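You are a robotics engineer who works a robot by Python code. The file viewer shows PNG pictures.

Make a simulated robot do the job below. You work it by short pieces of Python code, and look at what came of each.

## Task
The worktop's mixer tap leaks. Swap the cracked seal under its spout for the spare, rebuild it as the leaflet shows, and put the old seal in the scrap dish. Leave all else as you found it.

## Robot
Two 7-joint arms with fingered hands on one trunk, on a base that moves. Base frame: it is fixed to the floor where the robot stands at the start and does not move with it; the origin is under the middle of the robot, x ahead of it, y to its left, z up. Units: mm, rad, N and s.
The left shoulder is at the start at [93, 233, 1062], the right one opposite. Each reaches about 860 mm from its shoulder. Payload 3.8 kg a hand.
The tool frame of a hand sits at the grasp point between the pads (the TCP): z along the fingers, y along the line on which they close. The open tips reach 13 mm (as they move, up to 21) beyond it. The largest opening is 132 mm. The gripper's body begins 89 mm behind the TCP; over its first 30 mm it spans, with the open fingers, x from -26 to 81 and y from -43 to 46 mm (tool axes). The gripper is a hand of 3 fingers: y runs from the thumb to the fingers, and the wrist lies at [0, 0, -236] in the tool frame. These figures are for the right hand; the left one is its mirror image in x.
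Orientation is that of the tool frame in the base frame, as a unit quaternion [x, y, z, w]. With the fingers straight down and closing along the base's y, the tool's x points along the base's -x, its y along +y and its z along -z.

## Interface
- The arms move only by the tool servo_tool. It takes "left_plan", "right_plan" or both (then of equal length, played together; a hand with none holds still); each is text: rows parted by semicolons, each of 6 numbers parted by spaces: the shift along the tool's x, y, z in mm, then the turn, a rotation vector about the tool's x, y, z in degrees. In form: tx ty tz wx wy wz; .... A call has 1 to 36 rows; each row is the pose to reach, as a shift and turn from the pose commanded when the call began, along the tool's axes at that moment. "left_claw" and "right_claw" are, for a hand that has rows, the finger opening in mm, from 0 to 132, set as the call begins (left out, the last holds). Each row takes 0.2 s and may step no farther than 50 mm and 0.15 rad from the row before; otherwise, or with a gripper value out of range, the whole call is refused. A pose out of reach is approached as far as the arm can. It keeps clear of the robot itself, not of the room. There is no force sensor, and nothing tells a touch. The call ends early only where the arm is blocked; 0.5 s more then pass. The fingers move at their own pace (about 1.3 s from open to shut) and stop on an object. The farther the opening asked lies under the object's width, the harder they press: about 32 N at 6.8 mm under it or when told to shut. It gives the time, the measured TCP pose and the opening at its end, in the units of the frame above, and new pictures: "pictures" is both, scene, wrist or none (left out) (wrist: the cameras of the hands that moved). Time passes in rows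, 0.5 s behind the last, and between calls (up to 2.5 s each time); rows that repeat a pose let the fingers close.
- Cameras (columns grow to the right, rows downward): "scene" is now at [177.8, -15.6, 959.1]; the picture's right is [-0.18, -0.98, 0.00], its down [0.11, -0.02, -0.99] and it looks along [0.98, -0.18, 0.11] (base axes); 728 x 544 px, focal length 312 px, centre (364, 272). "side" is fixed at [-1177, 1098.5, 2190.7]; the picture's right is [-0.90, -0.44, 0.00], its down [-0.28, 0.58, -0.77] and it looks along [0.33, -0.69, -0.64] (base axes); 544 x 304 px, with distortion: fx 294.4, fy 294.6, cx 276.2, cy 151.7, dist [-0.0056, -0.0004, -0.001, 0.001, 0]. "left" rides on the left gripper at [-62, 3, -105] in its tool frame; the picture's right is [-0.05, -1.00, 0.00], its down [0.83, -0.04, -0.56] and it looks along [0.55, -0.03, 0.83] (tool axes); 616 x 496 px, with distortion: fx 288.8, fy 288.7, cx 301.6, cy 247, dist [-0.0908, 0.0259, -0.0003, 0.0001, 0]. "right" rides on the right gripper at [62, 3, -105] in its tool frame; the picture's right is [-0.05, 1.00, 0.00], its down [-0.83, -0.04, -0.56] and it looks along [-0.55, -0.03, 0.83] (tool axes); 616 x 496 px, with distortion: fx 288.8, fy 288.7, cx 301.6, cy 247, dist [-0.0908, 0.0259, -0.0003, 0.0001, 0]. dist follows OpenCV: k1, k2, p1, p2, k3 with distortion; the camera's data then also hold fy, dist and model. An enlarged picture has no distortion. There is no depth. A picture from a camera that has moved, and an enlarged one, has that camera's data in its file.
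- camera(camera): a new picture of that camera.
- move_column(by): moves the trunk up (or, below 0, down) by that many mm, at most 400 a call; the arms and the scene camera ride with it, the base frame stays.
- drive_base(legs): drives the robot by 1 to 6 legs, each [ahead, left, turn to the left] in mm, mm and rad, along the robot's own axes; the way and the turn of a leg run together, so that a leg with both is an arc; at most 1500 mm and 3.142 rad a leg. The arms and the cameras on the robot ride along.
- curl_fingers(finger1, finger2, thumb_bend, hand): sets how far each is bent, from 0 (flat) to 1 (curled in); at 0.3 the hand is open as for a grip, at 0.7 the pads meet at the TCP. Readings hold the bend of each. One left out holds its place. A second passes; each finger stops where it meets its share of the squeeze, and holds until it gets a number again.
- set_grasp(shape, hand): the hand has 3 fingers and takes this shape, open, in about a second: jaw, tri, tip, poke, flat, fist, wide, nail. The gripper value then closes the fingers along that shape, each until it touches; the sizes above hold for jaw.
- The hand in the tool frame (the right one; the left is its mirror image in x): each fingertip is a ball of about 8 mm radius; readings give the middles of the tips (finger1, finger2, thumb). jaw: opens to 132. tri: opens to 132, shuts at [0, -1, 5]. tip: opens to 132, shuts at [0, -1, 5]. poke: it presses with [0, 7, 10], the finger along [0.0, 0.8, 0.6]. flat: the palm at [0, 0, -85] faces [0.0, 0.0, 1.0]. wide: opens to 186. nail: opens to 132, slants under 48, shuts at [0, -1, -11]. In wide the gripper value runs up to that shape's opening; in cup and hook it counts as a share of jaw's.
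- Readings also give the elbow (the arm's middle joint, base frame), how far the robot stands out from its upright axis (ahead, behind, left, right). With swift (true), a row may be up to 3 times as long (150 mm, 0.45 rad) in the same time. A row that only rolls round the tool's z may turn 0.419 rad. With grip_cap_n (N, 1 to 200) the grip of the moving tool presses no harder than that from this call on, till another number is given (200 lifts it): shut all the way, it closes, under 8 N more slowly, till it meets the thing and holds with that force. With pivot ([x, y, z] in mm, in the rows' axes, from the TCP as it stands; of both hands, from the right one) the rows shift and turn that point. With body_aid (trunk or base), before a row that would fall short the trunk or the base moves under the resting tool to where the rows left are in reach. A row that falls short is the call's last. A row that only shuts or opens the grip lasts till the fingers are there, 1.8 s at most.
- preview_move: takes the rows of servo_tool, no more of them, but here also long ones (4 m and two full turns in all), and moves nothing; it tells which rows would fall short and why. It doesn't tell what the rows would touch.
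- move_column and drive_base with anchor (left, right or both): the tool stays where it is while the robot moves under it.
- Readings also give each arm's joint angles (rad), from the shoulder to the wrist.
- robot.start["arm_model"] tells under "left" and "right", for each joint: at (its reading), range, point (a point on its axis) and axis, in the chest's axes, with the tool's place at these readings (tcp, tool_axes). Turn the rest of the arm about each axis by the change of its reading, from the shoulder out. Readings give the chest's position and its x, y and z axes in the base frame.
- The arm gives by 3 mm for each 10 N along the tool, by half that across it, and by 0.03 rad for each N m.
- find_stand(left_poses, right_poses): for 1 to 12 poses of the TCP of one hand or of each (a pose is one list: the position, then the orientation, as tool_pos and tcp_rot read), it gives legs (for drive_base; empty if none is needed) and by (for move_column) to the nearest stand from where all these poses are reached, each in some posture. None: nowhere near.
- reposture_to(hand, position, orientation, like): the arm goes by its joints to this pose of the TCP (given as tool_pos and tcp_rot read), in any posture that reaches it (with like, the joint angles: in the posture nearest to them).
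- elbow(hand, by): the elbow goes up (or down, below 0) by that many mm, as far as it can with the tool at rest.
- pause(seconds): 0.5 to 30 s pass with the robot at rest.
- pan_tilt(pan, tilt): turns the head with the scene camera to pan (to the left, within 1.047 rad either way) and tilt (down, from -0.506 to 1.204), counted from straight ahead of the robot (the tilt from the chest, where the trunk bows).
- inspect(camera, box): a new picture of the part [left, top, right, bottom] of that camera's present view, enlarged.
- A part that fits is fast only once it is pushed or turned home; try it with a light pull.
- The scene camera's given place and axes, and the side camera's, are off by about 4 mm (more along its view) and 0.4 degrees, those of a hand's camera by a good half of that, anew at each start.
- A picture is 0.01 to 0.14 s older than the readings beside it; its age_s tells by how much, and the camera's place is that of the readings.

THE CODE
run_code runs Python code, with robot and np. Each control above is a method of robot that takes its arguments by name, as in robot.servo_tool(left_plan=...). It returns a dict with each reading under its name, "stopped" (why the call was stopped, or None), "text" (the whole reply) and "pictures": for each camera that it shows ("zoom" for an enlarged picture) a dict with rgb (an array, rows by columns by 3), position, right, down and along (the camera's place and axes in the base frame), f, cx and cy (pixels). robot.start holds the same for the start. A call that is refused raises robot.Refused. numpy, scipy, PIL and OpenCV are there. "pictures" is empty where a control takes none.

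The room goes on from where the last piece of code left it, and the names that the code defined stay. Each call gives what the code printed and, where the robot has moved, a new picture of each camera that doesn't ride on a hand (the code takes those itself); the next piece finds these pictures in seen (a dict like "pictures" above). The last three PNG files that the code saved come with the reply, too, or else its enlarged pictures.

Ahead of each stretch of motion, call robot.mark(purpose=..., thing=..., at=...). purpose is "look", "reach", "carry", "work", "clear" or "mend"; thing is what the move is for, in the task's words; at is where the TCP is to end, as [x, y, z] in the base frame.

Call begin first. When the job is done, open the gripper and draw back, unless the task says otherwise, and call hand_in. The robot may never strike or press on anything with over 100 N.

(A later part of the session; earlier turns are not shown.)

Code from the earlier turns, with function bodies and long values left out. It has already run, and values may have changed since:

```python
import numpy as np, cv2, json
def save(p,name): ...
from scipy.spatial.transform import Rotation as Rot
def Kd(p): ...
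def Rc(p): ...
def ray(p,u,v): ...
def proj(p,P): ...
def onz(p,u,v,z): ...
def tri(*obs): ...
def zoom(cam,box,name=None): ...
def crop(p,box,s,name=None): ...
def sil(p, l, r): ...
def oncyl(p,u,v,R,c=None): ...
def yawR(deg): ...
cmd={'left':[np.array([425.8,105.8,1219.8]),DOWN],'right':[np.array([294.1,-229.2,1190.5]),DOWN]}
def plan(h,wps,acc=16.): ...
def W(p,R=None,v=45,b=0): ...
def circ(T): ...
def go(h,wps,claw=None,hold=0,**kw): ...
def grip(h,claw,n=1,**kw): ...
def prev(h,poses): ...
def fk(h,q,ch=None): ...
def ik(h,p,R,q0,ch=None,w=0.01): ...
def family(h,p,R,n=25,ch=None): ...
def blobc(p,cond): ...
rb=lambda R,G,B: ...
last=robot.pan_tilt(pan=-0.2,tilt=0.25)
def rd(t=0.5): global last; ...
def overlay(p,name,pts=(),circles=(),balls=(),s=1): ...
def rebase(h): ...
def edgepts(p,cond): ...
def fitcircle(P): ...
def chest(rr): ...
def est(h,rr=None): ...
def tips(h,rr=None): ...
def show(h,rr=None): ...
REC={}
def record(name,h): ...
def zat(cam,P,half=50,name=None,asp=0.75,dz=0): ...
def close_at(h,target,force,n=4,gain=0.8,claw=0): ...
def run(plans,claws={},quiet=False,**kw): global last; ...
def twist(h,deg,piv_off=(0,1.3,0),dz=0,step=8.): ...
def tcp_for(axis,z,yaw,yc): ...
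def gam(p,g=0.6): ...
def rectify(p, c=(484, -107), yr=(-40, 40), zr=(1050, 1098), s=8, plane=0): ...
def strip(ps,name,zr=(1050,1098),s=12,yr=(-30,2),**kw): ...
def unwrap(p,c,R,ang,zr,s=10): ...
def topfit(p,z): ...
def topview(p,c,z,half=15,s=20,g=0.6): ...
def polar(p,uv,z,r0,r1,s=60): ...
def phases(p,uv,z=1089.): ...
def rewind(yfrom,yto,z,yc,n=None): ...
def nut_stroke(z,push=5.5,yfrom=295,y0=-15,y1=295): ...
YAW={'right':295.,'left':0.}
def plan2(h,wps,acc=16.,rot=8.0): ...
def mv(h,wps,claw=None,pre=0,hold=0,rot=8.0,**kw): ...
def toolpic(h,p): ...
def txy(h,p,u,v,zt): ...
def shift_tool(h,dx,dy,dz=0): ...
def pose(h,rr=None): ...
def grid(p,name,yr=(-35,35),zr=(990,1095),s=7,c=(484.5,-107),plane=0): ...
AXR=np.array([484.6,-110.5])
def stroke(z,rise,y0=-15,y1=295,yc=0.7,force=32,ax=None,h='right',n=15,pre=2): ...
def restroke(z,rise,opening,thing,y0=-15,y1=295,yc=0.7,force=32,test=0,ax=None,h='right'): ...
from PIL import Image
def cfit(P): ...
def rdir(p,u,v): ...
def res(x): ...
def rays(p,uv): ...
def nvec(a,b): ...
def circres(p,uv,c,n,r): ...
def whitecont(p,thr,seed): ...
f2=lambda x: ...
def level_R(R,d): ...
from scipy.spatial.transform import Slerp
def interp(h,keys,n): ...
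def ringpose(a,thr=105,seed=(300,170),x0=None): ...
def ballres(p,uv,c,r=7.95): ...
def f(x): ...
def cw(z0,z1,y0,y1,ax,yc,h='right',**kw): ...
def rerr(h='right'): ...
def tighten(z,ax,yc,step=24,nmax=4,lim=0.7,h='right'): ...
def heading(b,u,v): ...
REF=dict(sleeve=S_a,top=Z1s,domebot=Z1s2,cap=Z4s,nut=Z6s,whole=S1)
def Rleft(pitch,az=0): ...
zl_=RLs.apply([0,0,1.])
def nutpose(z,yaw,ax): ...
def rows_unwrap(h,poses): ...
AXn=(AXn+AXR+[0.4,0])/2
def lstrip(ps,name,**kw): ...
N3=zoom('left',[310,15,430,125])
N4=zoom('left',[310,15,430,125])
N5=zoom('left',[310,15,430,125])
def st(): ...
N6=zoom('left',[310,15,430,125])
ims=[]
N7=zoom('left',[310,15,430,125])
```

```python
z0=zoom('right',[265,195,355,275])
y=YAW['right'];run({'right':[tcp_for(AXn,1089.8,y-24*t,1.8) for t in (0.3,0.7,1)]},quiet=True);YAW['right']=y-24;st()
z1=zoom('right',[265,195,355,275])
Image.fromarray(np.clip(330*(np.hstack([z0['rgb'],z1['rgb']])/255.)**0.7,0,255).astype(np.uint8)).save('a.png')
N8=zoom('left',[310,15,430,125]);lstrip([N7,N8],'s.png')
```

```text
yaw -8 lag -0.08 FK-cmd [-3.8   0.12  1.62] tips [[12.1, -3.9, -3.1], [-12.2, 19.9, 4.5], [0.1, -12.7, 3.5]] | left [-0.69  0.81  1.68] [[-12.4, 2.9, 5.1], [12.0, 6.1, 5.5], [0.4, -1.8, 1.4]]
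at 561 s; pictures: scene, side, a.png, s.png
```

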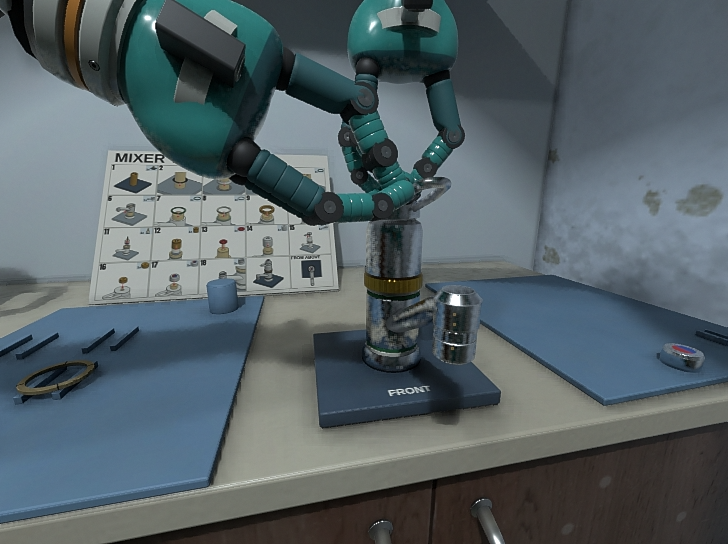

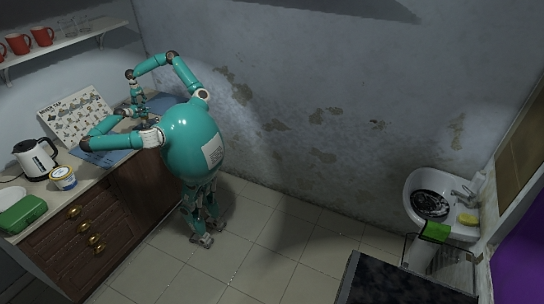

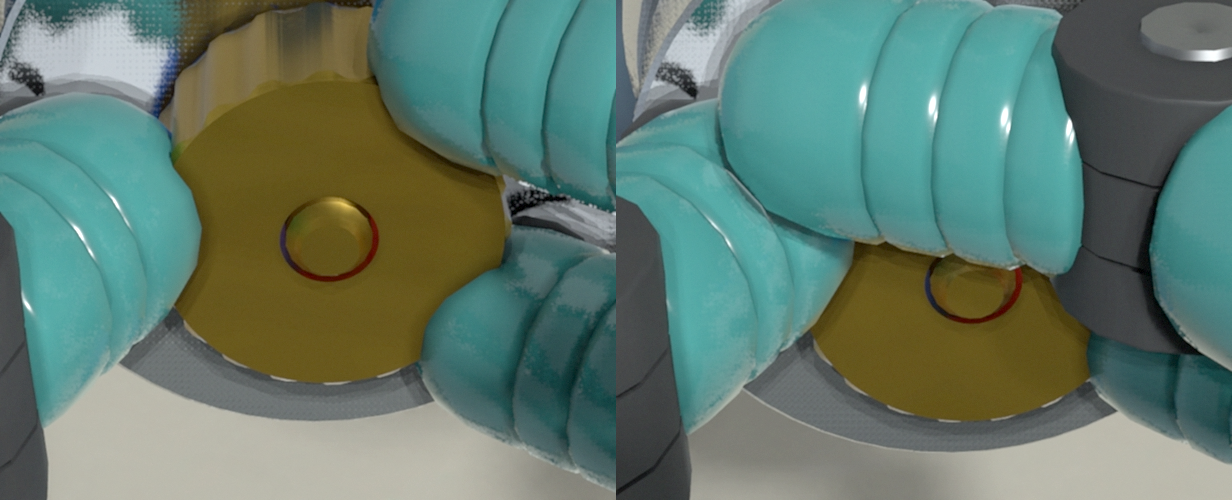

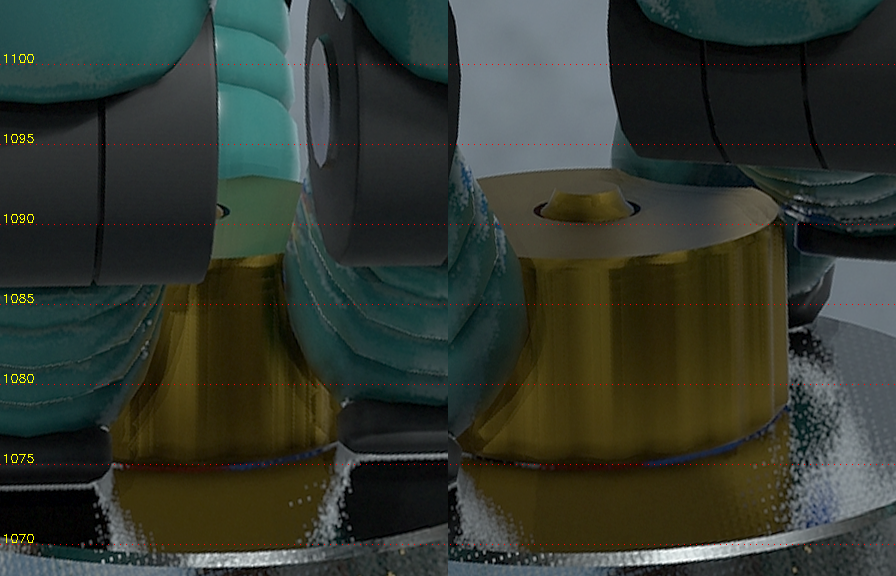

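```python
print(REC['cap_off']['cmd'],REC['cap_off']['fk'],REC['cap_on']['cmd'],REC['cap_on']['fk'],REC['cap_on']['R'].as_euler('xyz',degrees=True),REC['cap_off']['R'].as_euler('xyz',degrees=True))
robot.mark(purpose='reach',thing='cap',at=[418,-410,923])
p=cmd['right'][0].copy()
rr=mv('right',[(p+[0,0,2],-8,2,0),(p+[0,0,40],-7,25,14),((470,-230,1120),0,45,50),((418,-410,1020),0,45,40),((418,-410,952),0,30,0)],claw=44,pre=1,pictures='wrist')
a=zoom('right',[220,130,400,290],'a.png');b5=zoom('scene',[335,150,465,260],'c.png');N9=zoom('left',[310,15,430,125]);lstrip([N6,N9],'s.png')
```

```text
[ 418.  -410.   923.5] [ 418.68 -409.94  923.12] [ 485.  -111.5 1091.7] [ 485.09 -111.01 1093.06] [180.   0. 180.] [180.   0. 180.]
right t 565.0 stop None cmd [ 418. -410.  952.] FK [ 418.93 -410.35  952.04] FK-cmd [ 0.93 -0.35  0.04] read-FK [-0.13  0.05  0.76] rot err [-0.01  0.04 -0.1 ] open 43.8
   tips [[11.7, 30.1, 4.3], [-12.2, 30.4, 4.8], [0.3, -30.7, 3.8]] centre [ 419.55 -409.41  947.74] R 23.7 q [2.11, 1.573, -2.215, 1.834, -1.262, 1.122, 2.042] chest [-8.7, 0.2, 1175.7]
at 566 s; pictures: scene, side, a.png, c.png, s.png
```

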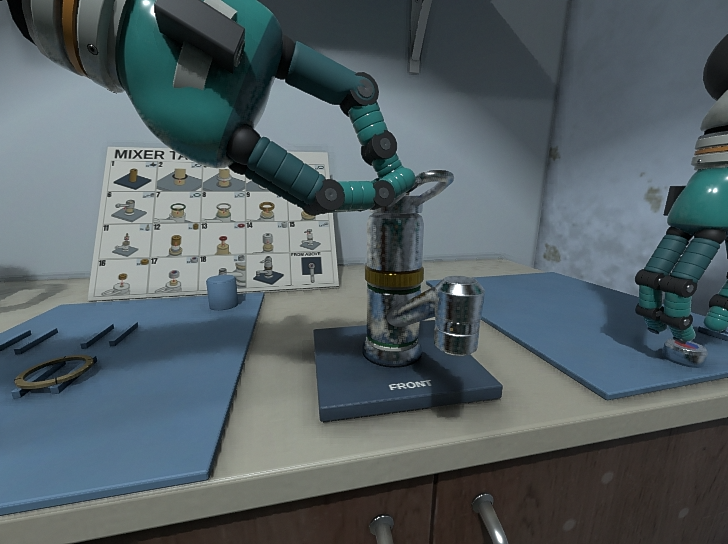

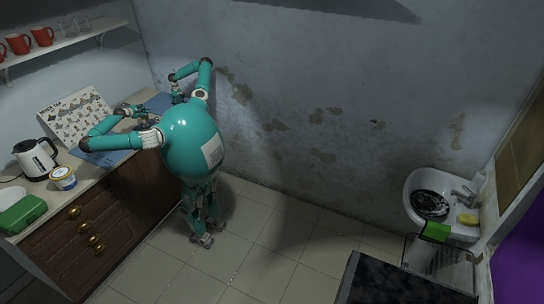

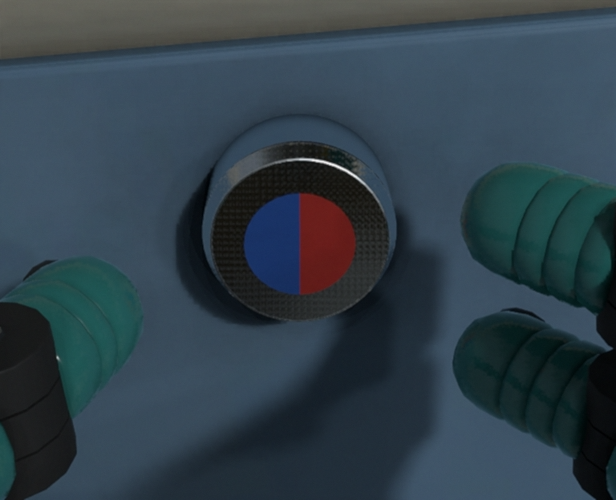

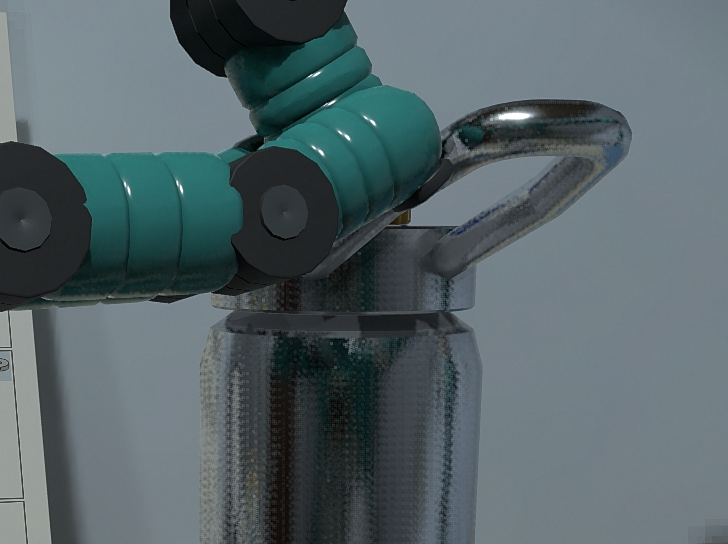

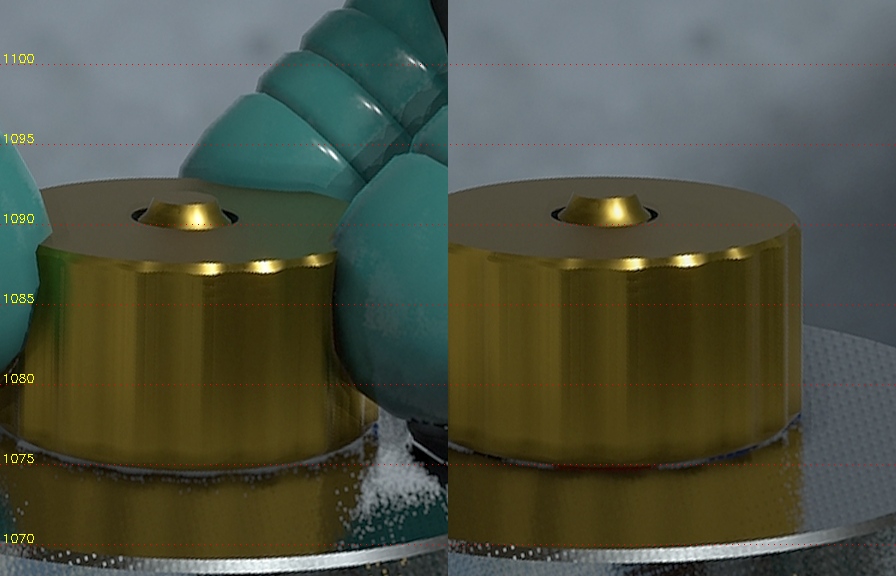

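```python
P,R=est('right');zt=P[2]-925.3
c,r=cfit([txy('right',a,u,v,zt) for u,v in [(244,243),(356,243),(300,193),(300,294)]]);print(c,r)
q1=txy('right',a,300,193,zt);q2=txy('right',a,299.5,294,zt);print('split line',np.degrees(np.arctan2(q1[1]-q2[1],q1[0]-q2[0])))
pc=shift_tool('right',c[0],c[1]-1.4);pc[2]=924.6
rp=REC['old_rest'];P2,R2=rp['fk']
c2,r2=cfit([txy('left',rp['img'],u,v,P2[2]-919) for u,v in [(182,253),(382,256),(283,166),(281,348)]]);OLD=P2+R2.apply([c2[0],c2[1],P2[2]-919]);print(c2,r2,OLD,P2-rp['cmd'])
robot.mark(purpose='reach',thing='cap and cracked seal',at=list(pc))
p0,R0=cmd['left'];sl=Slerp([0,1],Rot.concatenate([R0,yawR(0)]))
tg=np.array([OLD[0]-2,OLD[1]-0.5,950.])
save_=(cmd['left'][1],YAW['left']);cmd['left'][1]=yawR(0);YAW['left']=0
pp,_=plan2('left',[(p0-70*zl_,0,30,30),((tg[0],tg[1],1030),0,34,45),(tg,0,25,0)]);cmd['left'][1]=save_[0]
n=len(pp);ts=np.clip((np.arange(1,n+1)-2)/(n-4),0,1);pl=[(p,sl(t)) for (p,_),t in zip(pp,ts)]
print(n,np.degrees((R0.inv()*yawR(0)).magnitude())/(n-4));prev('left',pl)
pr_,_=plan2('right',[(pc+[0,0,14],0,10,5),(pc,0,7,0)])
rr=run({'left':pl,'right':pr_},{'left':66},pictures='wrist');YAW['left']=0
b6=zoom('scene',[365,165,435,215],'c.png');strip([REF['nut'],b6],'s.png',zr=(1055,1095),s=20,yr=(-18,12));al=zoom('left',[190,100,430,300],'a.png')
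```

```text
[-0.64  0.8 ] 9.154012273696246
split line 2.4869989005252693
[-0.01  1.49] 21.6486627106167 [514.3 207.4 919. ] [-0.47 -0.6   0.73]
14 6.742669597914611
left every row is in reach
left fingertips at the last pose, as now bent (base frame): [[525.0, 209.0, 946.0], [501.0, 211.0, 947.0], [513.0, 207.0, 949.0]]
left t 569.1 stop None cmd [512.3 206.9 950. ] FK [514.51 208.22 949.15] FK-cmd [ 2.21  1.32 -0.85] read-FK [-1.81  0.08  0.75] rot err [-0.22 -0.01  0.04] open 65.4
   tips [[-11.8, 40.2, 5.1], [13.6, 41.0, 4.3], [0.5, -41.7, 3.7]] centre [512.34 208.63 944.74] R 34.2 q [1.566, 1.018, -1.332, 1.56, -1.496, 1.475, -0.7] chest [-10.3, -0.3, 1177.9]
right t 569.1 stop None cmd [ 418.64 -410.6   924.6 ] FK [ 418.63 -409.91  923.89] FK-cmd [-0.01  0.68 -0.71] read-FK [-1.43  0.01  0.61] rot err [0.08 0.08 0.04] open 43.8
   tips [[11.7, 30.1, 4.3], [-12.2, 30.4, 4.8], [0.3, -30.7, 3.8]] centre [ 419.24 -408.97  919.61] R 23.7 q [1.962, 1.546, -2.142, 1.826, -1.302, 1.066, 2.059] chest [-10.3, -0.3, 1177.9]
at 569 s; pictures: scene, side, c.png, s.png, a.png
```

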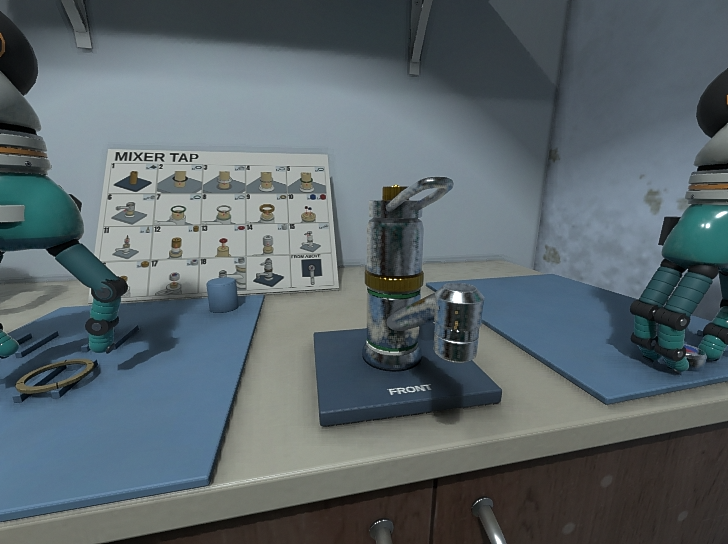

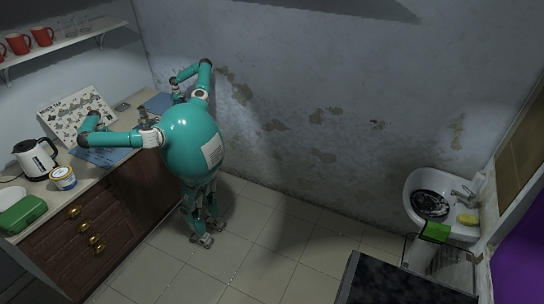

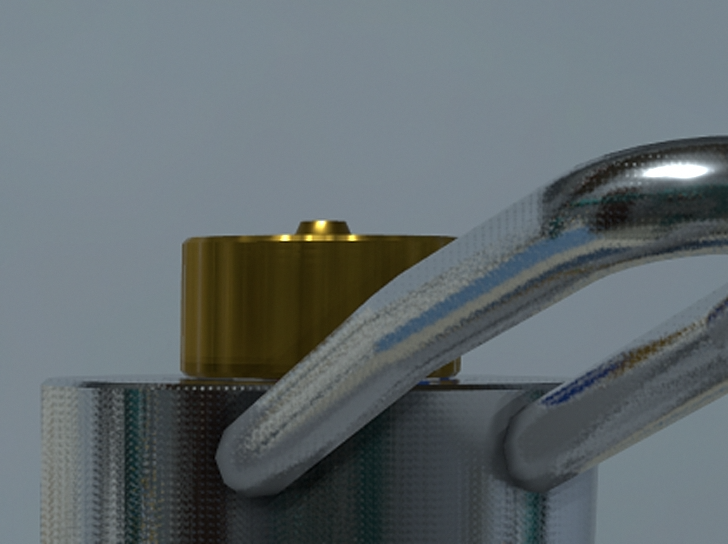

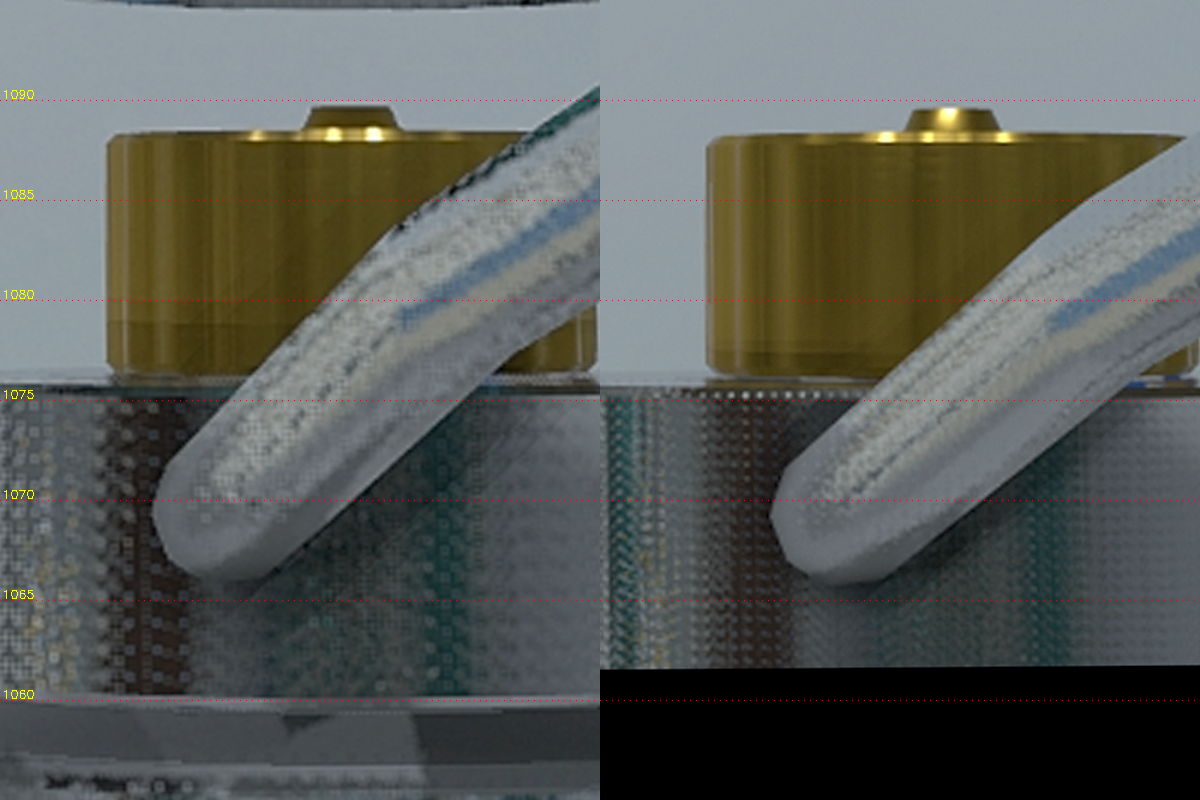

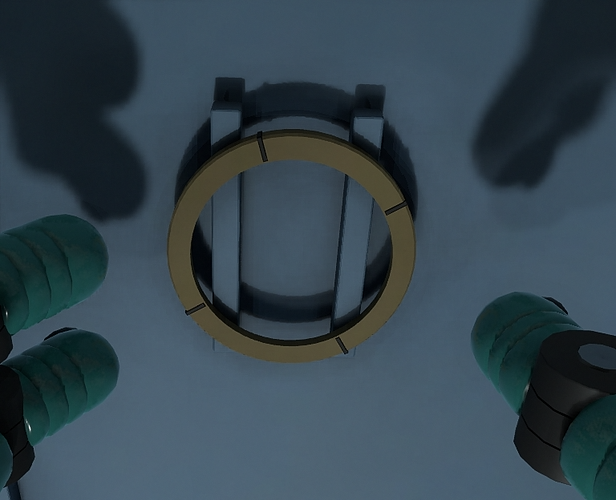

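```python
rr=run({'right':[(pc,yawR(0))]},{'right':0},grip_cap_n=12)
robot.mark(purpose='carry',thing='cap',at=[AXR[0],AXR[1],1094])
pt,_=tcp_for(AXR+[0.6,0],1111,1.5,1.6)
rr=mv('right',[(pc+[0,0,110],0,35,50),((478,-200,1130),1,45,40),(pt+[0,0,14],1.5,30,7),(pt,1.5,10,0)],pictures='wrist')
a=zoom('right',[240,140,380,280],'a.png');bz=zoom('scene',[350,145,450,220]);grid(bz,'g.png',yr=(-30,30),zr=(1065,1120),s=16)
```

```text
right t 570.4 stop None cmd [ 418.64 -410.6   924.6 ] FK [ 418.61 -409.83  923.89] FK-cmd [-0.04  0.76 -0.71] read-FK [-1.41  0.03  0.41] rot err [0.08 0.09 0.04] open 24.6
   tips [[10.9, 17.2, 4.7], [-12.0, 20.4, 5.0], [0.5, -20.2, 4.1]] centre [ 421.64 -408.89  919.3 ] R 13.4 q [1.962, 1.546, -2.142, 1.826, -1.302, 1.066, 2.059] chest [-10.3, -0.2, 1177.9]
right t 573.5 stop None cmd [ 485.24 -112.1  1111.  ] FK [ 485.31 -111.51 1111.47] FK-cmd [0.07 0.59 0.47] read-FK [-0.91  0.21 -0.17] rot err [ 0.23 -0.02 -0.11] open 23.3
   tips [[12.1, 16.5, 4.4], [-12.0, 20.4, 5.0], [0.0, -20.5, 3.6]] centre [ 488.09 -110.53 1107.16] R 13.6 q [2.258, 0.895, -1.834, 1.51, -0.955, 1.41, 2.459] chest [-10.0, -0.4, 1177.6]
at 573 s; pictures: scene, side, a.png, g.png
```

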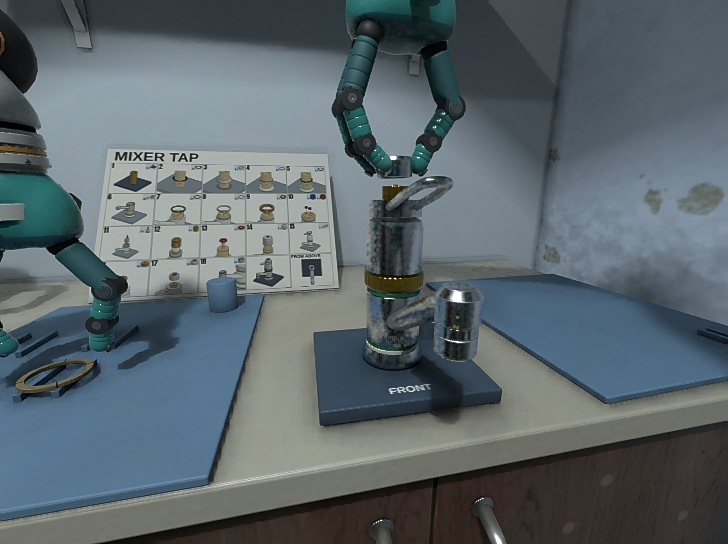

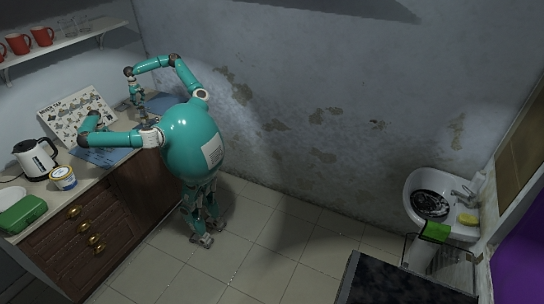

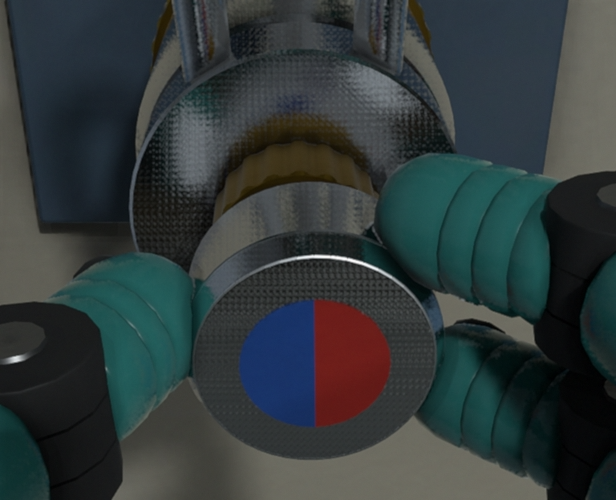

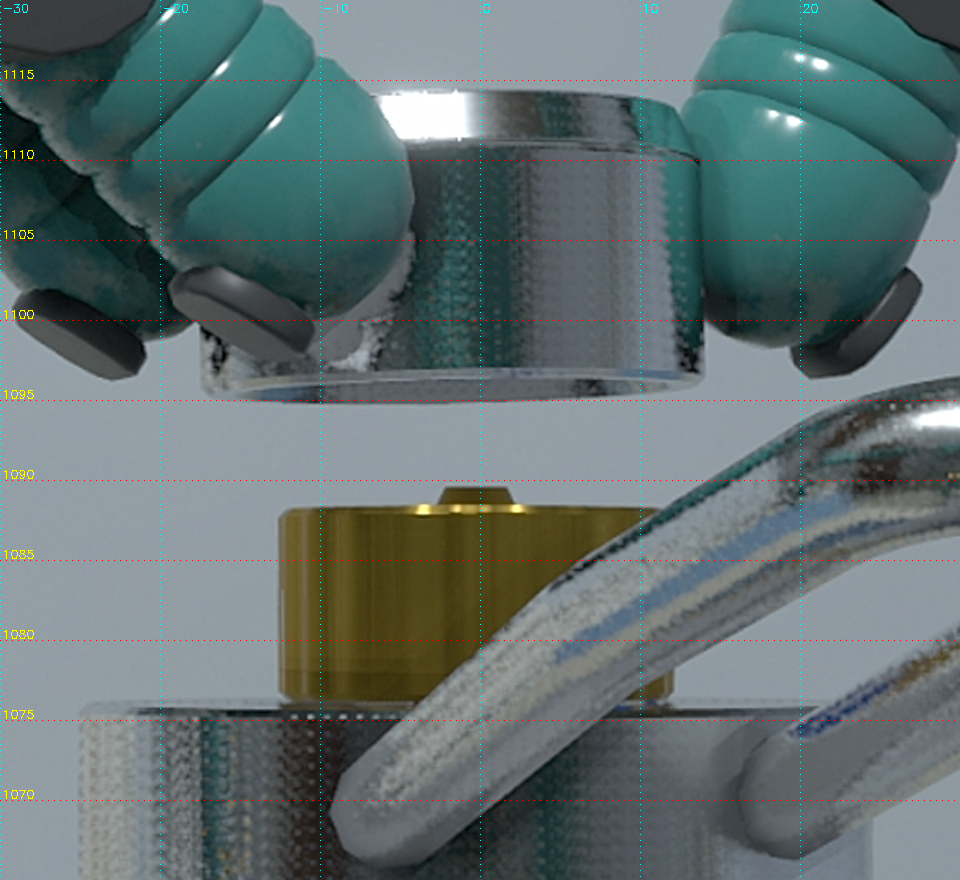

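```python
P,R=est('right')
c,r=cfit([txy('right',a,u,v,P[2]-1077.3) for u,v in [(130,205),(150,128),(215,68),(300,48),(400,78),(445,128)]]);print('hub',c,r)
c2,r2=cfit([txy('right',a,u,v,-3.1) for u,v in [(240,364),(391,363),(314,299),(315,427)]]);print('cap top',c2,r2)
cb=txy('right',a,312,182,-3.1+17.5);print('cap bottom front edge',cb)
capx=(c2[0]+cb[0]-15.8)/2
off=R.apply([c[0]-(cb[0]-15.8),c[1]-c2[1],0]);print(off)
dx=off[0];dy=-(1.5+0.297*dx)/0.955;print(dx,dy)
```

```text
hub [0.15 0.61] 24.786135035706312
cap top [-2.25  2.16] 9.029438552786166
cap bottom front edge [13.74  2.73 14.4 ]
[-2.17 -1.6  -0.01]
-2.1717140741372325 -0.8952889214463267
at 573 s; pictures: none, as the robot has not moved
```

```python
p=cmd['right'][0]+[-2.0,-1.2,0]
rr=run({'right':[(np.r_[p[:2]+[1,0.6],1110],yawR(1.5))]+[(np.r_[p[:2],z],yawR(1.5)) for z in (1108,1105.5,1103.5,1101.5,1099,1096.5,1094,1092,1091)]},pictures='wrist')
a=zoom('right',[240,140,380,280],'a.png');c0=zoom('scene',[350,155,450,230]);strip([REF['cap'],c0],'s.png',zr=(1055,1105),s=14,yr=(-26,20))
```

```text
right t 575.6 stop None cmd [ 483.24 -113.3  1091.  ] FK [ 483.71 -113.57 1091.62] FK-cmd [ 0.47 -0.27  0.62] read-FK [-0.51 -0.23  1.08] rot err [ 0.2   0.02 -0.14] open 23.3
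   tips [[12.1, 16.5, 4.4], [-12.0, 20.4, 5.0], [0.0, -20.5, 3.6]] centre [ 486.48 -112.6  1087.31] R 13.6 q [2.234, 0.901, -1.847, 1.548, -0.977, 1.367, 2.475] chest [-10.1, -0.2, 1177.6]
at 576 s; pictures: scene, side, a.png, s.png
```

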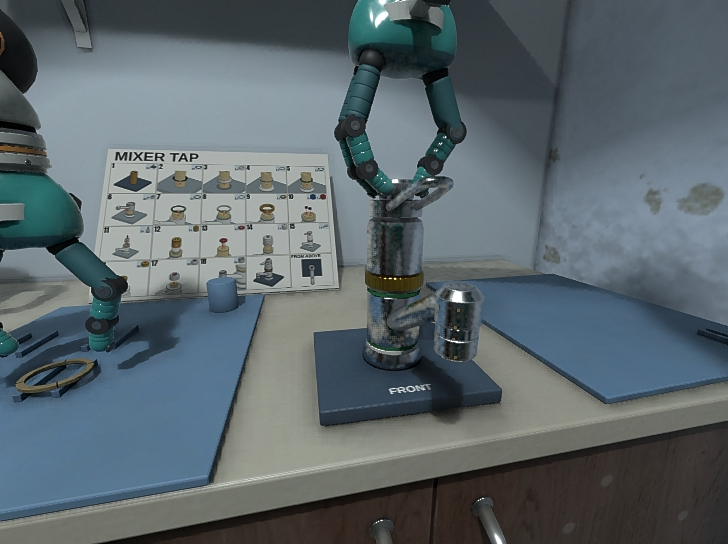

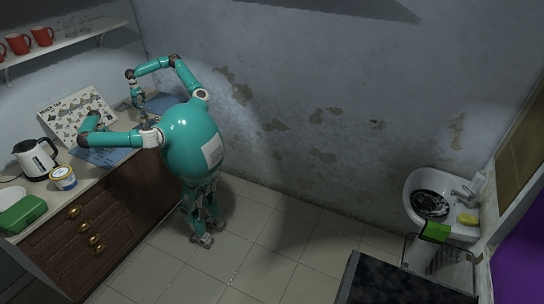

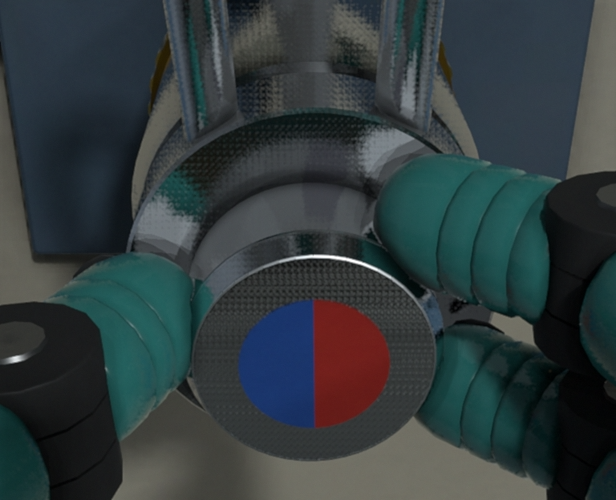

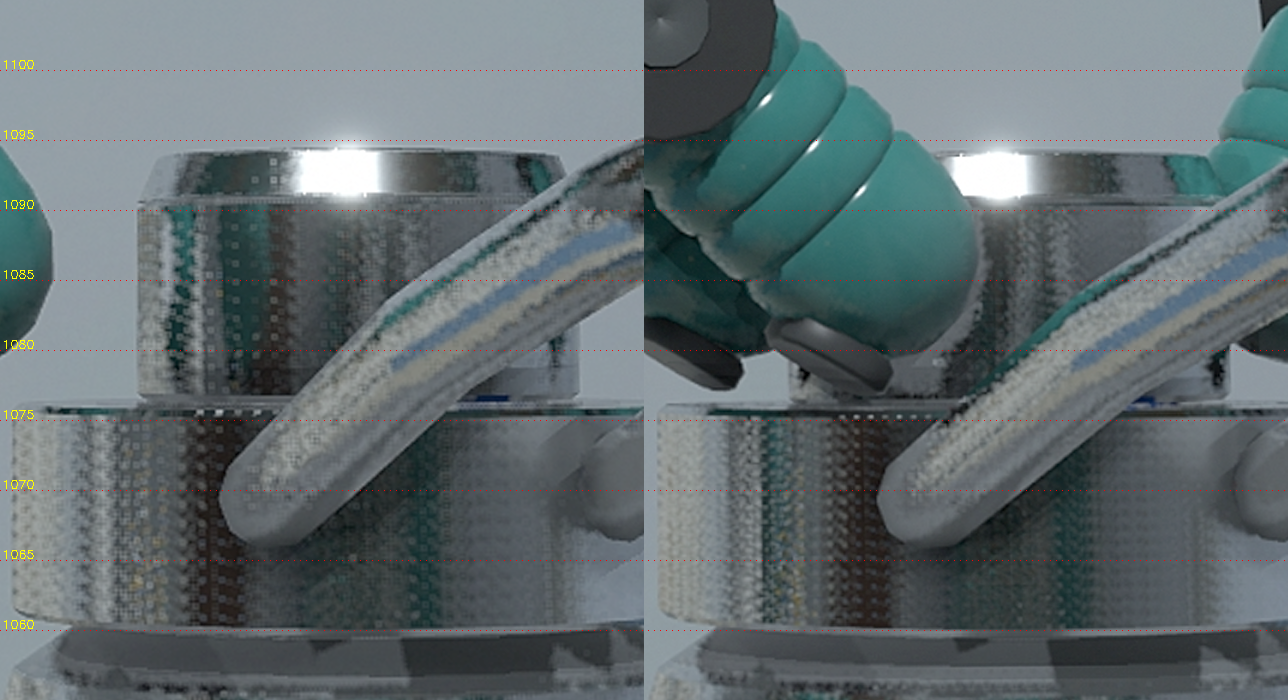

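```python
robot.mark(purpose='work',thing='cap',at=[p[0],p[1],1091])
p=cmd['right'][0]+[0,0.4,0]
rr=run({'right':[(np.r_[p[:2],z],yawR(1.5)) for z in (1089.5,1087,1085,1085)]},grip_cap_n=22)
c1=zoom('scene',[350,155,450,230])
rr=run({'right':[(np.r_[p[:2],z],yawR(1.5)) for z in (1088,1091,1093,1093.5)]},grip_cap_n=14)
c2=zoom('scene',[350,155,450,230]);strip([c0,c1,c2],'s.png',zr=(1055,1105),s=14,yr=(-12,20));a=zoom('right',[240,140,380,280],'a.png')
```

```text
right t 576.5 stop None cmd [ 483.24 -112.9  1085.  ] FK [ 482.02 -112.24 1090.56] FK-cmd [-1.22  0.66  5.56] read-FK [-0.32 -1.06  0.04] rot err [ 0.3  -0.28 -0.02] open 23.5
   tips [[12.3, 15.9, 4.3], [-12.6, 20.3, 3.4], [0.0, -20.5, 3.6]] centre [ 485.21 -111.28 1086.82] R 13.6 q [2.231, 0.904, -1.847, 1.557, -0.983, 1.358, 2.478] chest [-11.7, 1.1, 1178.1]
right t 577.5 stop None cmd [ 483.24 -112.9  1093.5 ] FK [ 482.15 -112.77 1092.67] FK-cmd [-1.09  0.13 -0.83] read-FK [-0.25 -0.63 -0.27] rot err [ 0.24  0.07 -0.11] open 23.2
   tips [[12.0, 15.1, 4.9], [-12.3, 20.7, 5.4], [0.0, -20.5, 3.6]] centre [ 486.24 -111.94 1088.05] R 13.6 q [2.236, 0.904, -1.843, 1.552, -0.977, 1.37, 2.478] chest [-10.3, 0.3, 1177.5]
at 578 s; pictures: scene, side, s.png, a.png
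```

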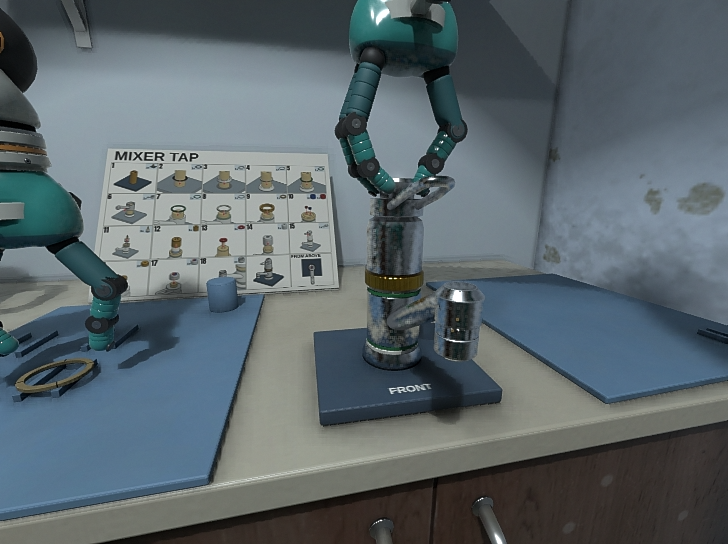

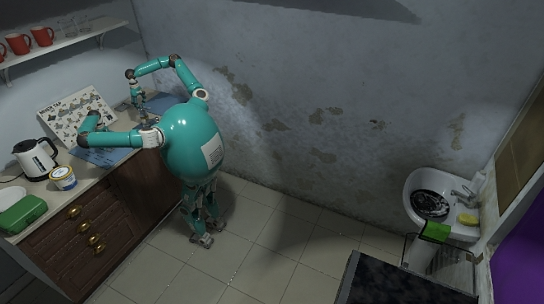

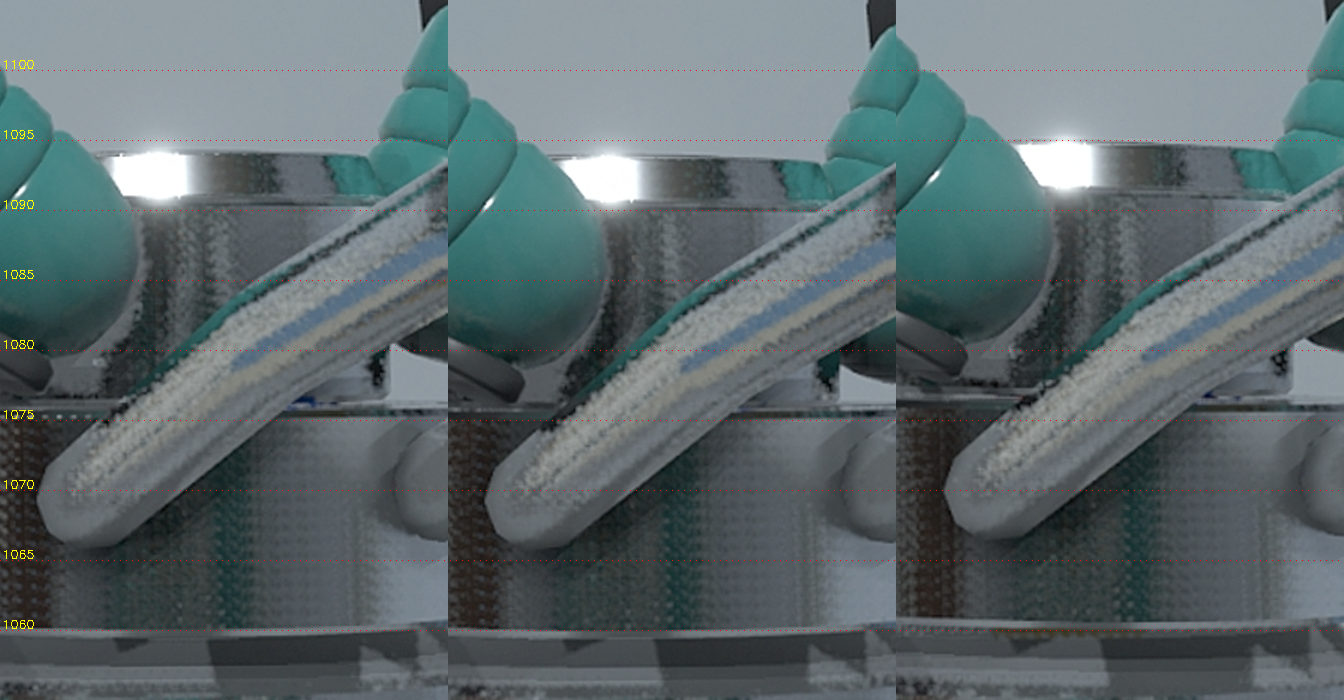

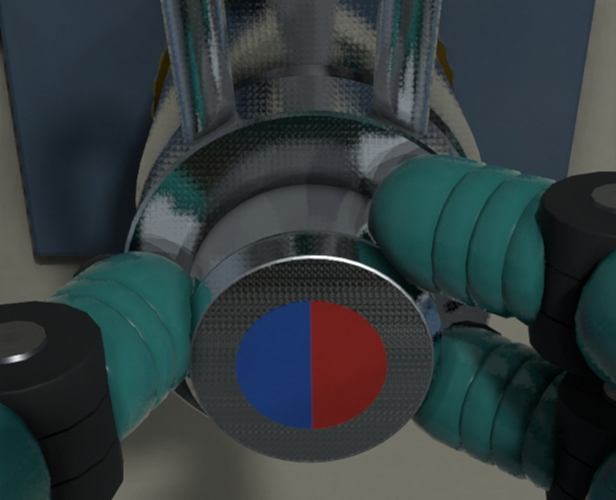

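```python
pr=robot.camera(camera='right')['pictures']['right'];save(pr,'a.png')
zr=zoom('right',[180,330,340,440],'b.png')
sd=robot.camera(camera='side')['pictures']['side'];zoom('side',[40,50,240,200],'c.png')
for uv in [(88,303),(341,293),(108,150),(330,155)]:
    print(uv,onz(seen['scene'],*uv,900) if uv[1]>200 else ray(seen['scene'],*uv))
```

```text
(88, 303) [784.68 339.81 900.  ]
(341, 293) [752.6  -87.82 900.  ]
(108, 150) (array([ 201. ,  -19. , 1082.8]), array([0.89, 0.44, 0.1 ]))
(330, 155) (array([ 201. ,  -19. , 1082.8]), array([ 0.99, -0.1 ,  0.11]))
at 578 s; pictures: a.png, b.png, c.png
```

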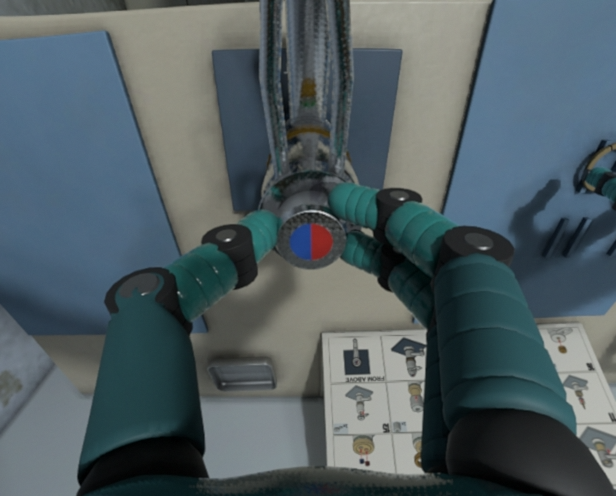

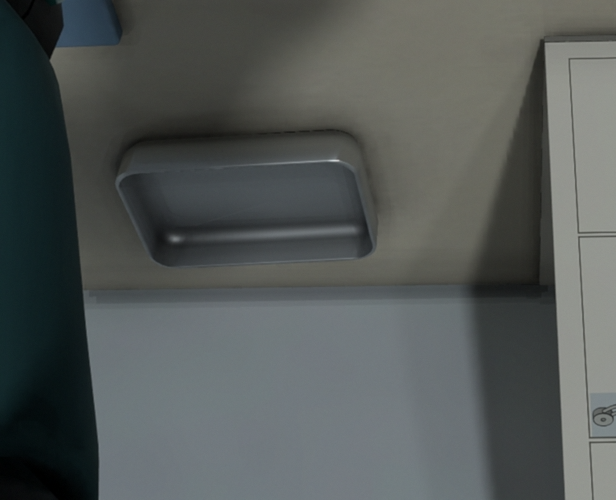

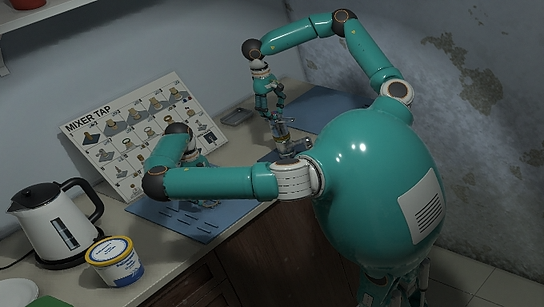

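```python
for uv in [(135,141),(345,130),(90,292),(545,285),(544,40)]: print('on top',uv,onz(zr,*uv,900.5))
o,w=ray(zr,235,167);fb=onz(zr,238,135,900.5);t_=(fb[0]-2-o[0])/w[0];print('rim front',o+t_*w);RIM=(o+t_*w)[2]
cs=np.array([onz(zr,*uv,RIM) for uv in [(112,175),(352,160),(378,256),(158,268)]]);print(cs,cs.mean(0));DISH=cs.mean(0)
def Rdish(tilt,head,roll=0):
    # fingers down, leaned forward by tilt along the heading
    return Rot.from_euler('z',head,degrees=True)*Rot.from_euler('y',-tilt,degrees=True)*yawR(roll)
for tilt,head in [(0,-30),(15,-35),(25,-35),(35,-35),(45,-35)]:
    R_=Rdish(tilt,head);ps=[list(DISH[:2])+[z]+list(R_.as_quat()) for z in (935,1000)]
    try:
        r_=robot.find_stand(left_poses=ps);print(tilt,head,R_.apply([0,0,1]),r_['text'][:300])
    except Exception as e: print(tilt,head,e)
print(last['text'])
```

```text
on top (135, 141) [ 840.1  -274.93  900.5 ]
on top (345, 130) [ 834.98 -178.47  900.5 ]
on top (90, 292) [ 967.36 -324.5   900.5 ]
on top (545, 285) [968.15 -86.48 900.5 ]
on top (544, 40) [776.63 -89.2  900.5 ]
rim front [ 835.13 -225.22  917.97]
[[ 839.31 -280.4   917.97]
 [ 831.65 -173.43  917.97]
 [ 907.58 -167.8   917.97]
 [ 914.64 -274.41  917.97]] [ 873.29 -224.01  917.97]
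0 -30 [ 0.  0. -1.] legs: [[150.0, -225.0, 0.0], [0.0, 0.0, -1.047]]
by: -100.0
15 -35 [ 0.21 -0.15 -0.97] legs: [[150.0, -75.0, 0.0], [0.0, 0.0, -1.047]]
by: 0.0
25 -35 [ 0.35 -0.24 -0.91] legs: [[150.0, -150.0, 0.0], [0.0, 0.0, -0.524]]
by: -100.0
35 -35 [ 0.47 -0.33 -0.82] legs: [[150.0, -75.0, 0.0], [0.0, 0.0, -0.524]]
by: -100.0
45 -35 [ 0.58 -0.41 -0.71] legs: [[150.0, -150.0, 0.0], [0.0, 0.0, -0.262]]
by: -100.0
t: 577.5
left_tool_pos: [514.6, 208.0, 950.8]
left_tcp_rot: [0.0, 1.0, -0.003, 0.0]
left_opening: 65.4
left_shape: jaw
left_bend: [0.5, 0.5, 0.5]
left_fingertips: [[-11.8, 40.2, 5.1], [13.6, 41.0, 4.3], [0.5, -41.7, 3.7]]
left_joint angles: [1.571, 1.021, -1.33, 1.566, -1.494, 1.477, -0.696]
left_elbow: [297.6, 417.9, 1209.6]
right_tool_pos: [481.9, -113.4, 1092.4]
right_tcp_rot: [-0.012, 1.0, 0.002, 0.0]
right_opening: 23.2
right_shape: jaw
right_bend: [0.65, 0.63, 0.63]
right_fingertips: [[12.0, 15.1, 4.9], [-12.3, 20.7, 5.4], [0.0, -20.5, 3.6]]
right_joint angles: [2.236, 0.904, -1.843, 1.552, -0.977, 1.37, 2.478]
right_elbow: [286.9, -336.5, 1373.4]
right joints allow a turn about the tool's z of: [0.873, -5.585]
trunk travel left (down, up): [-475.0, 7.0]
robot x, y, heading: [-2.4, 1.4, 0.0]
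stands out: [601.0, 280.0, 489.0, 413.0]
chest position: [-10.3, 0.3, 1177.5]
chest axes: [[0.9873, 0.0, -0.159], [0.0, 1.0, 0.0], [0.159, 0.0, 0.9873]]
head pan, tilt: [-0.201, 0.251]
at 578 s; pictures: scene, side
```

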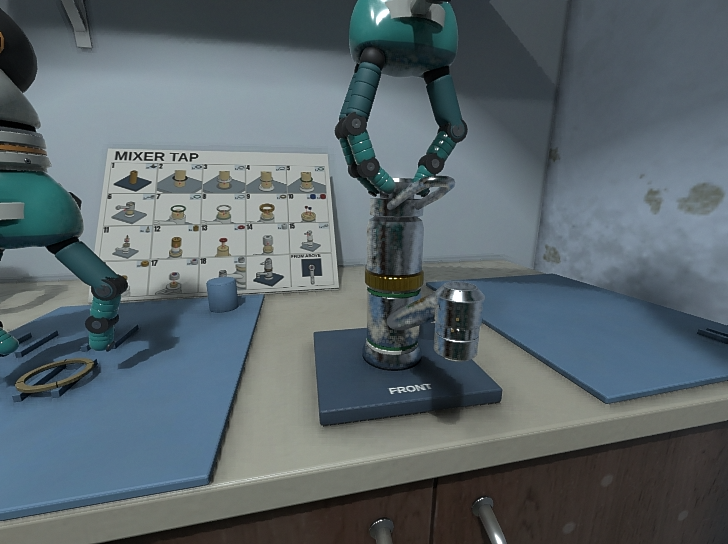

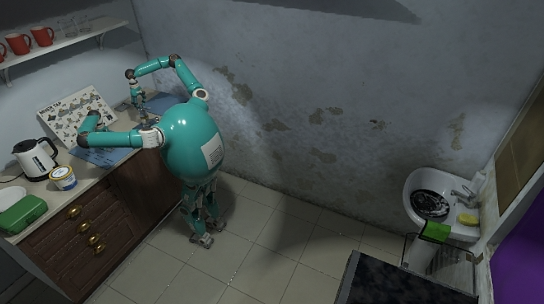

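```python
rr=run({'right':[(np.r_[p[:2]+[0.8,0.3],1091.6],yawR(1.5))]},quiet=True)
P,R=est('left');al=zoom('left',[190,100,430,300],'a.png')
c,r=cfit([txy('left',al,u,v,P[2]-919) for u,v in [(191,248),(392,252),(293,160),(290,344)]]);print(c,r)
pl0=shift_tool('left',c[0]+0.8,c[1]+0.2);pl0[2]=923.2
robot.mark(purpose='clear',thing='cap',at=[370,-310,1150])
p=cmd['right'][0].copy()
pr_,yy=plan2('right',[(p+[0,0,48],1.5,25,18),((370,-310,1150),0,45,0)])
pr_=[tuple(cmd['right'])]*1+pr_
rr=run({'right':pr_},{'right':110},pictures='wrist');YAW['right']=yy
c3=zoom('scene',[350,155,450,230]);strip([REF['cap'],c3],'s.png',zr=(1055,1105),s=14,yr=(-26,20));zoom('scene',[315,160,525,400],'c.png')
```

```text
[-1.33 -0.49] 21.662566461802534
right t 581.9 stop None cmd [ 370. -310. 1150.] FK [ 369.67 -311.52 1150.07] FK-cmd [-0.33 -1.52  0.07] read-FK [-1.57  0.02  1.33] rot err [-0.16 -0.12 -0.07] open 108.0
   tips [[12.1, 62.0, 6.0], [-11.5, 63.3, 5.9], [-0.3, -64.4, 4.1]] centre [ 372.85 -311.85 1144.68] R 56.2 q [2.456, 1.593, -1.927, 1.967, -1.04, 1.616, 2.33] chest [-9.0, 0.5, 1176.6]
at 582 s; pictures: scene, side, a.png, s.png, c.png
```

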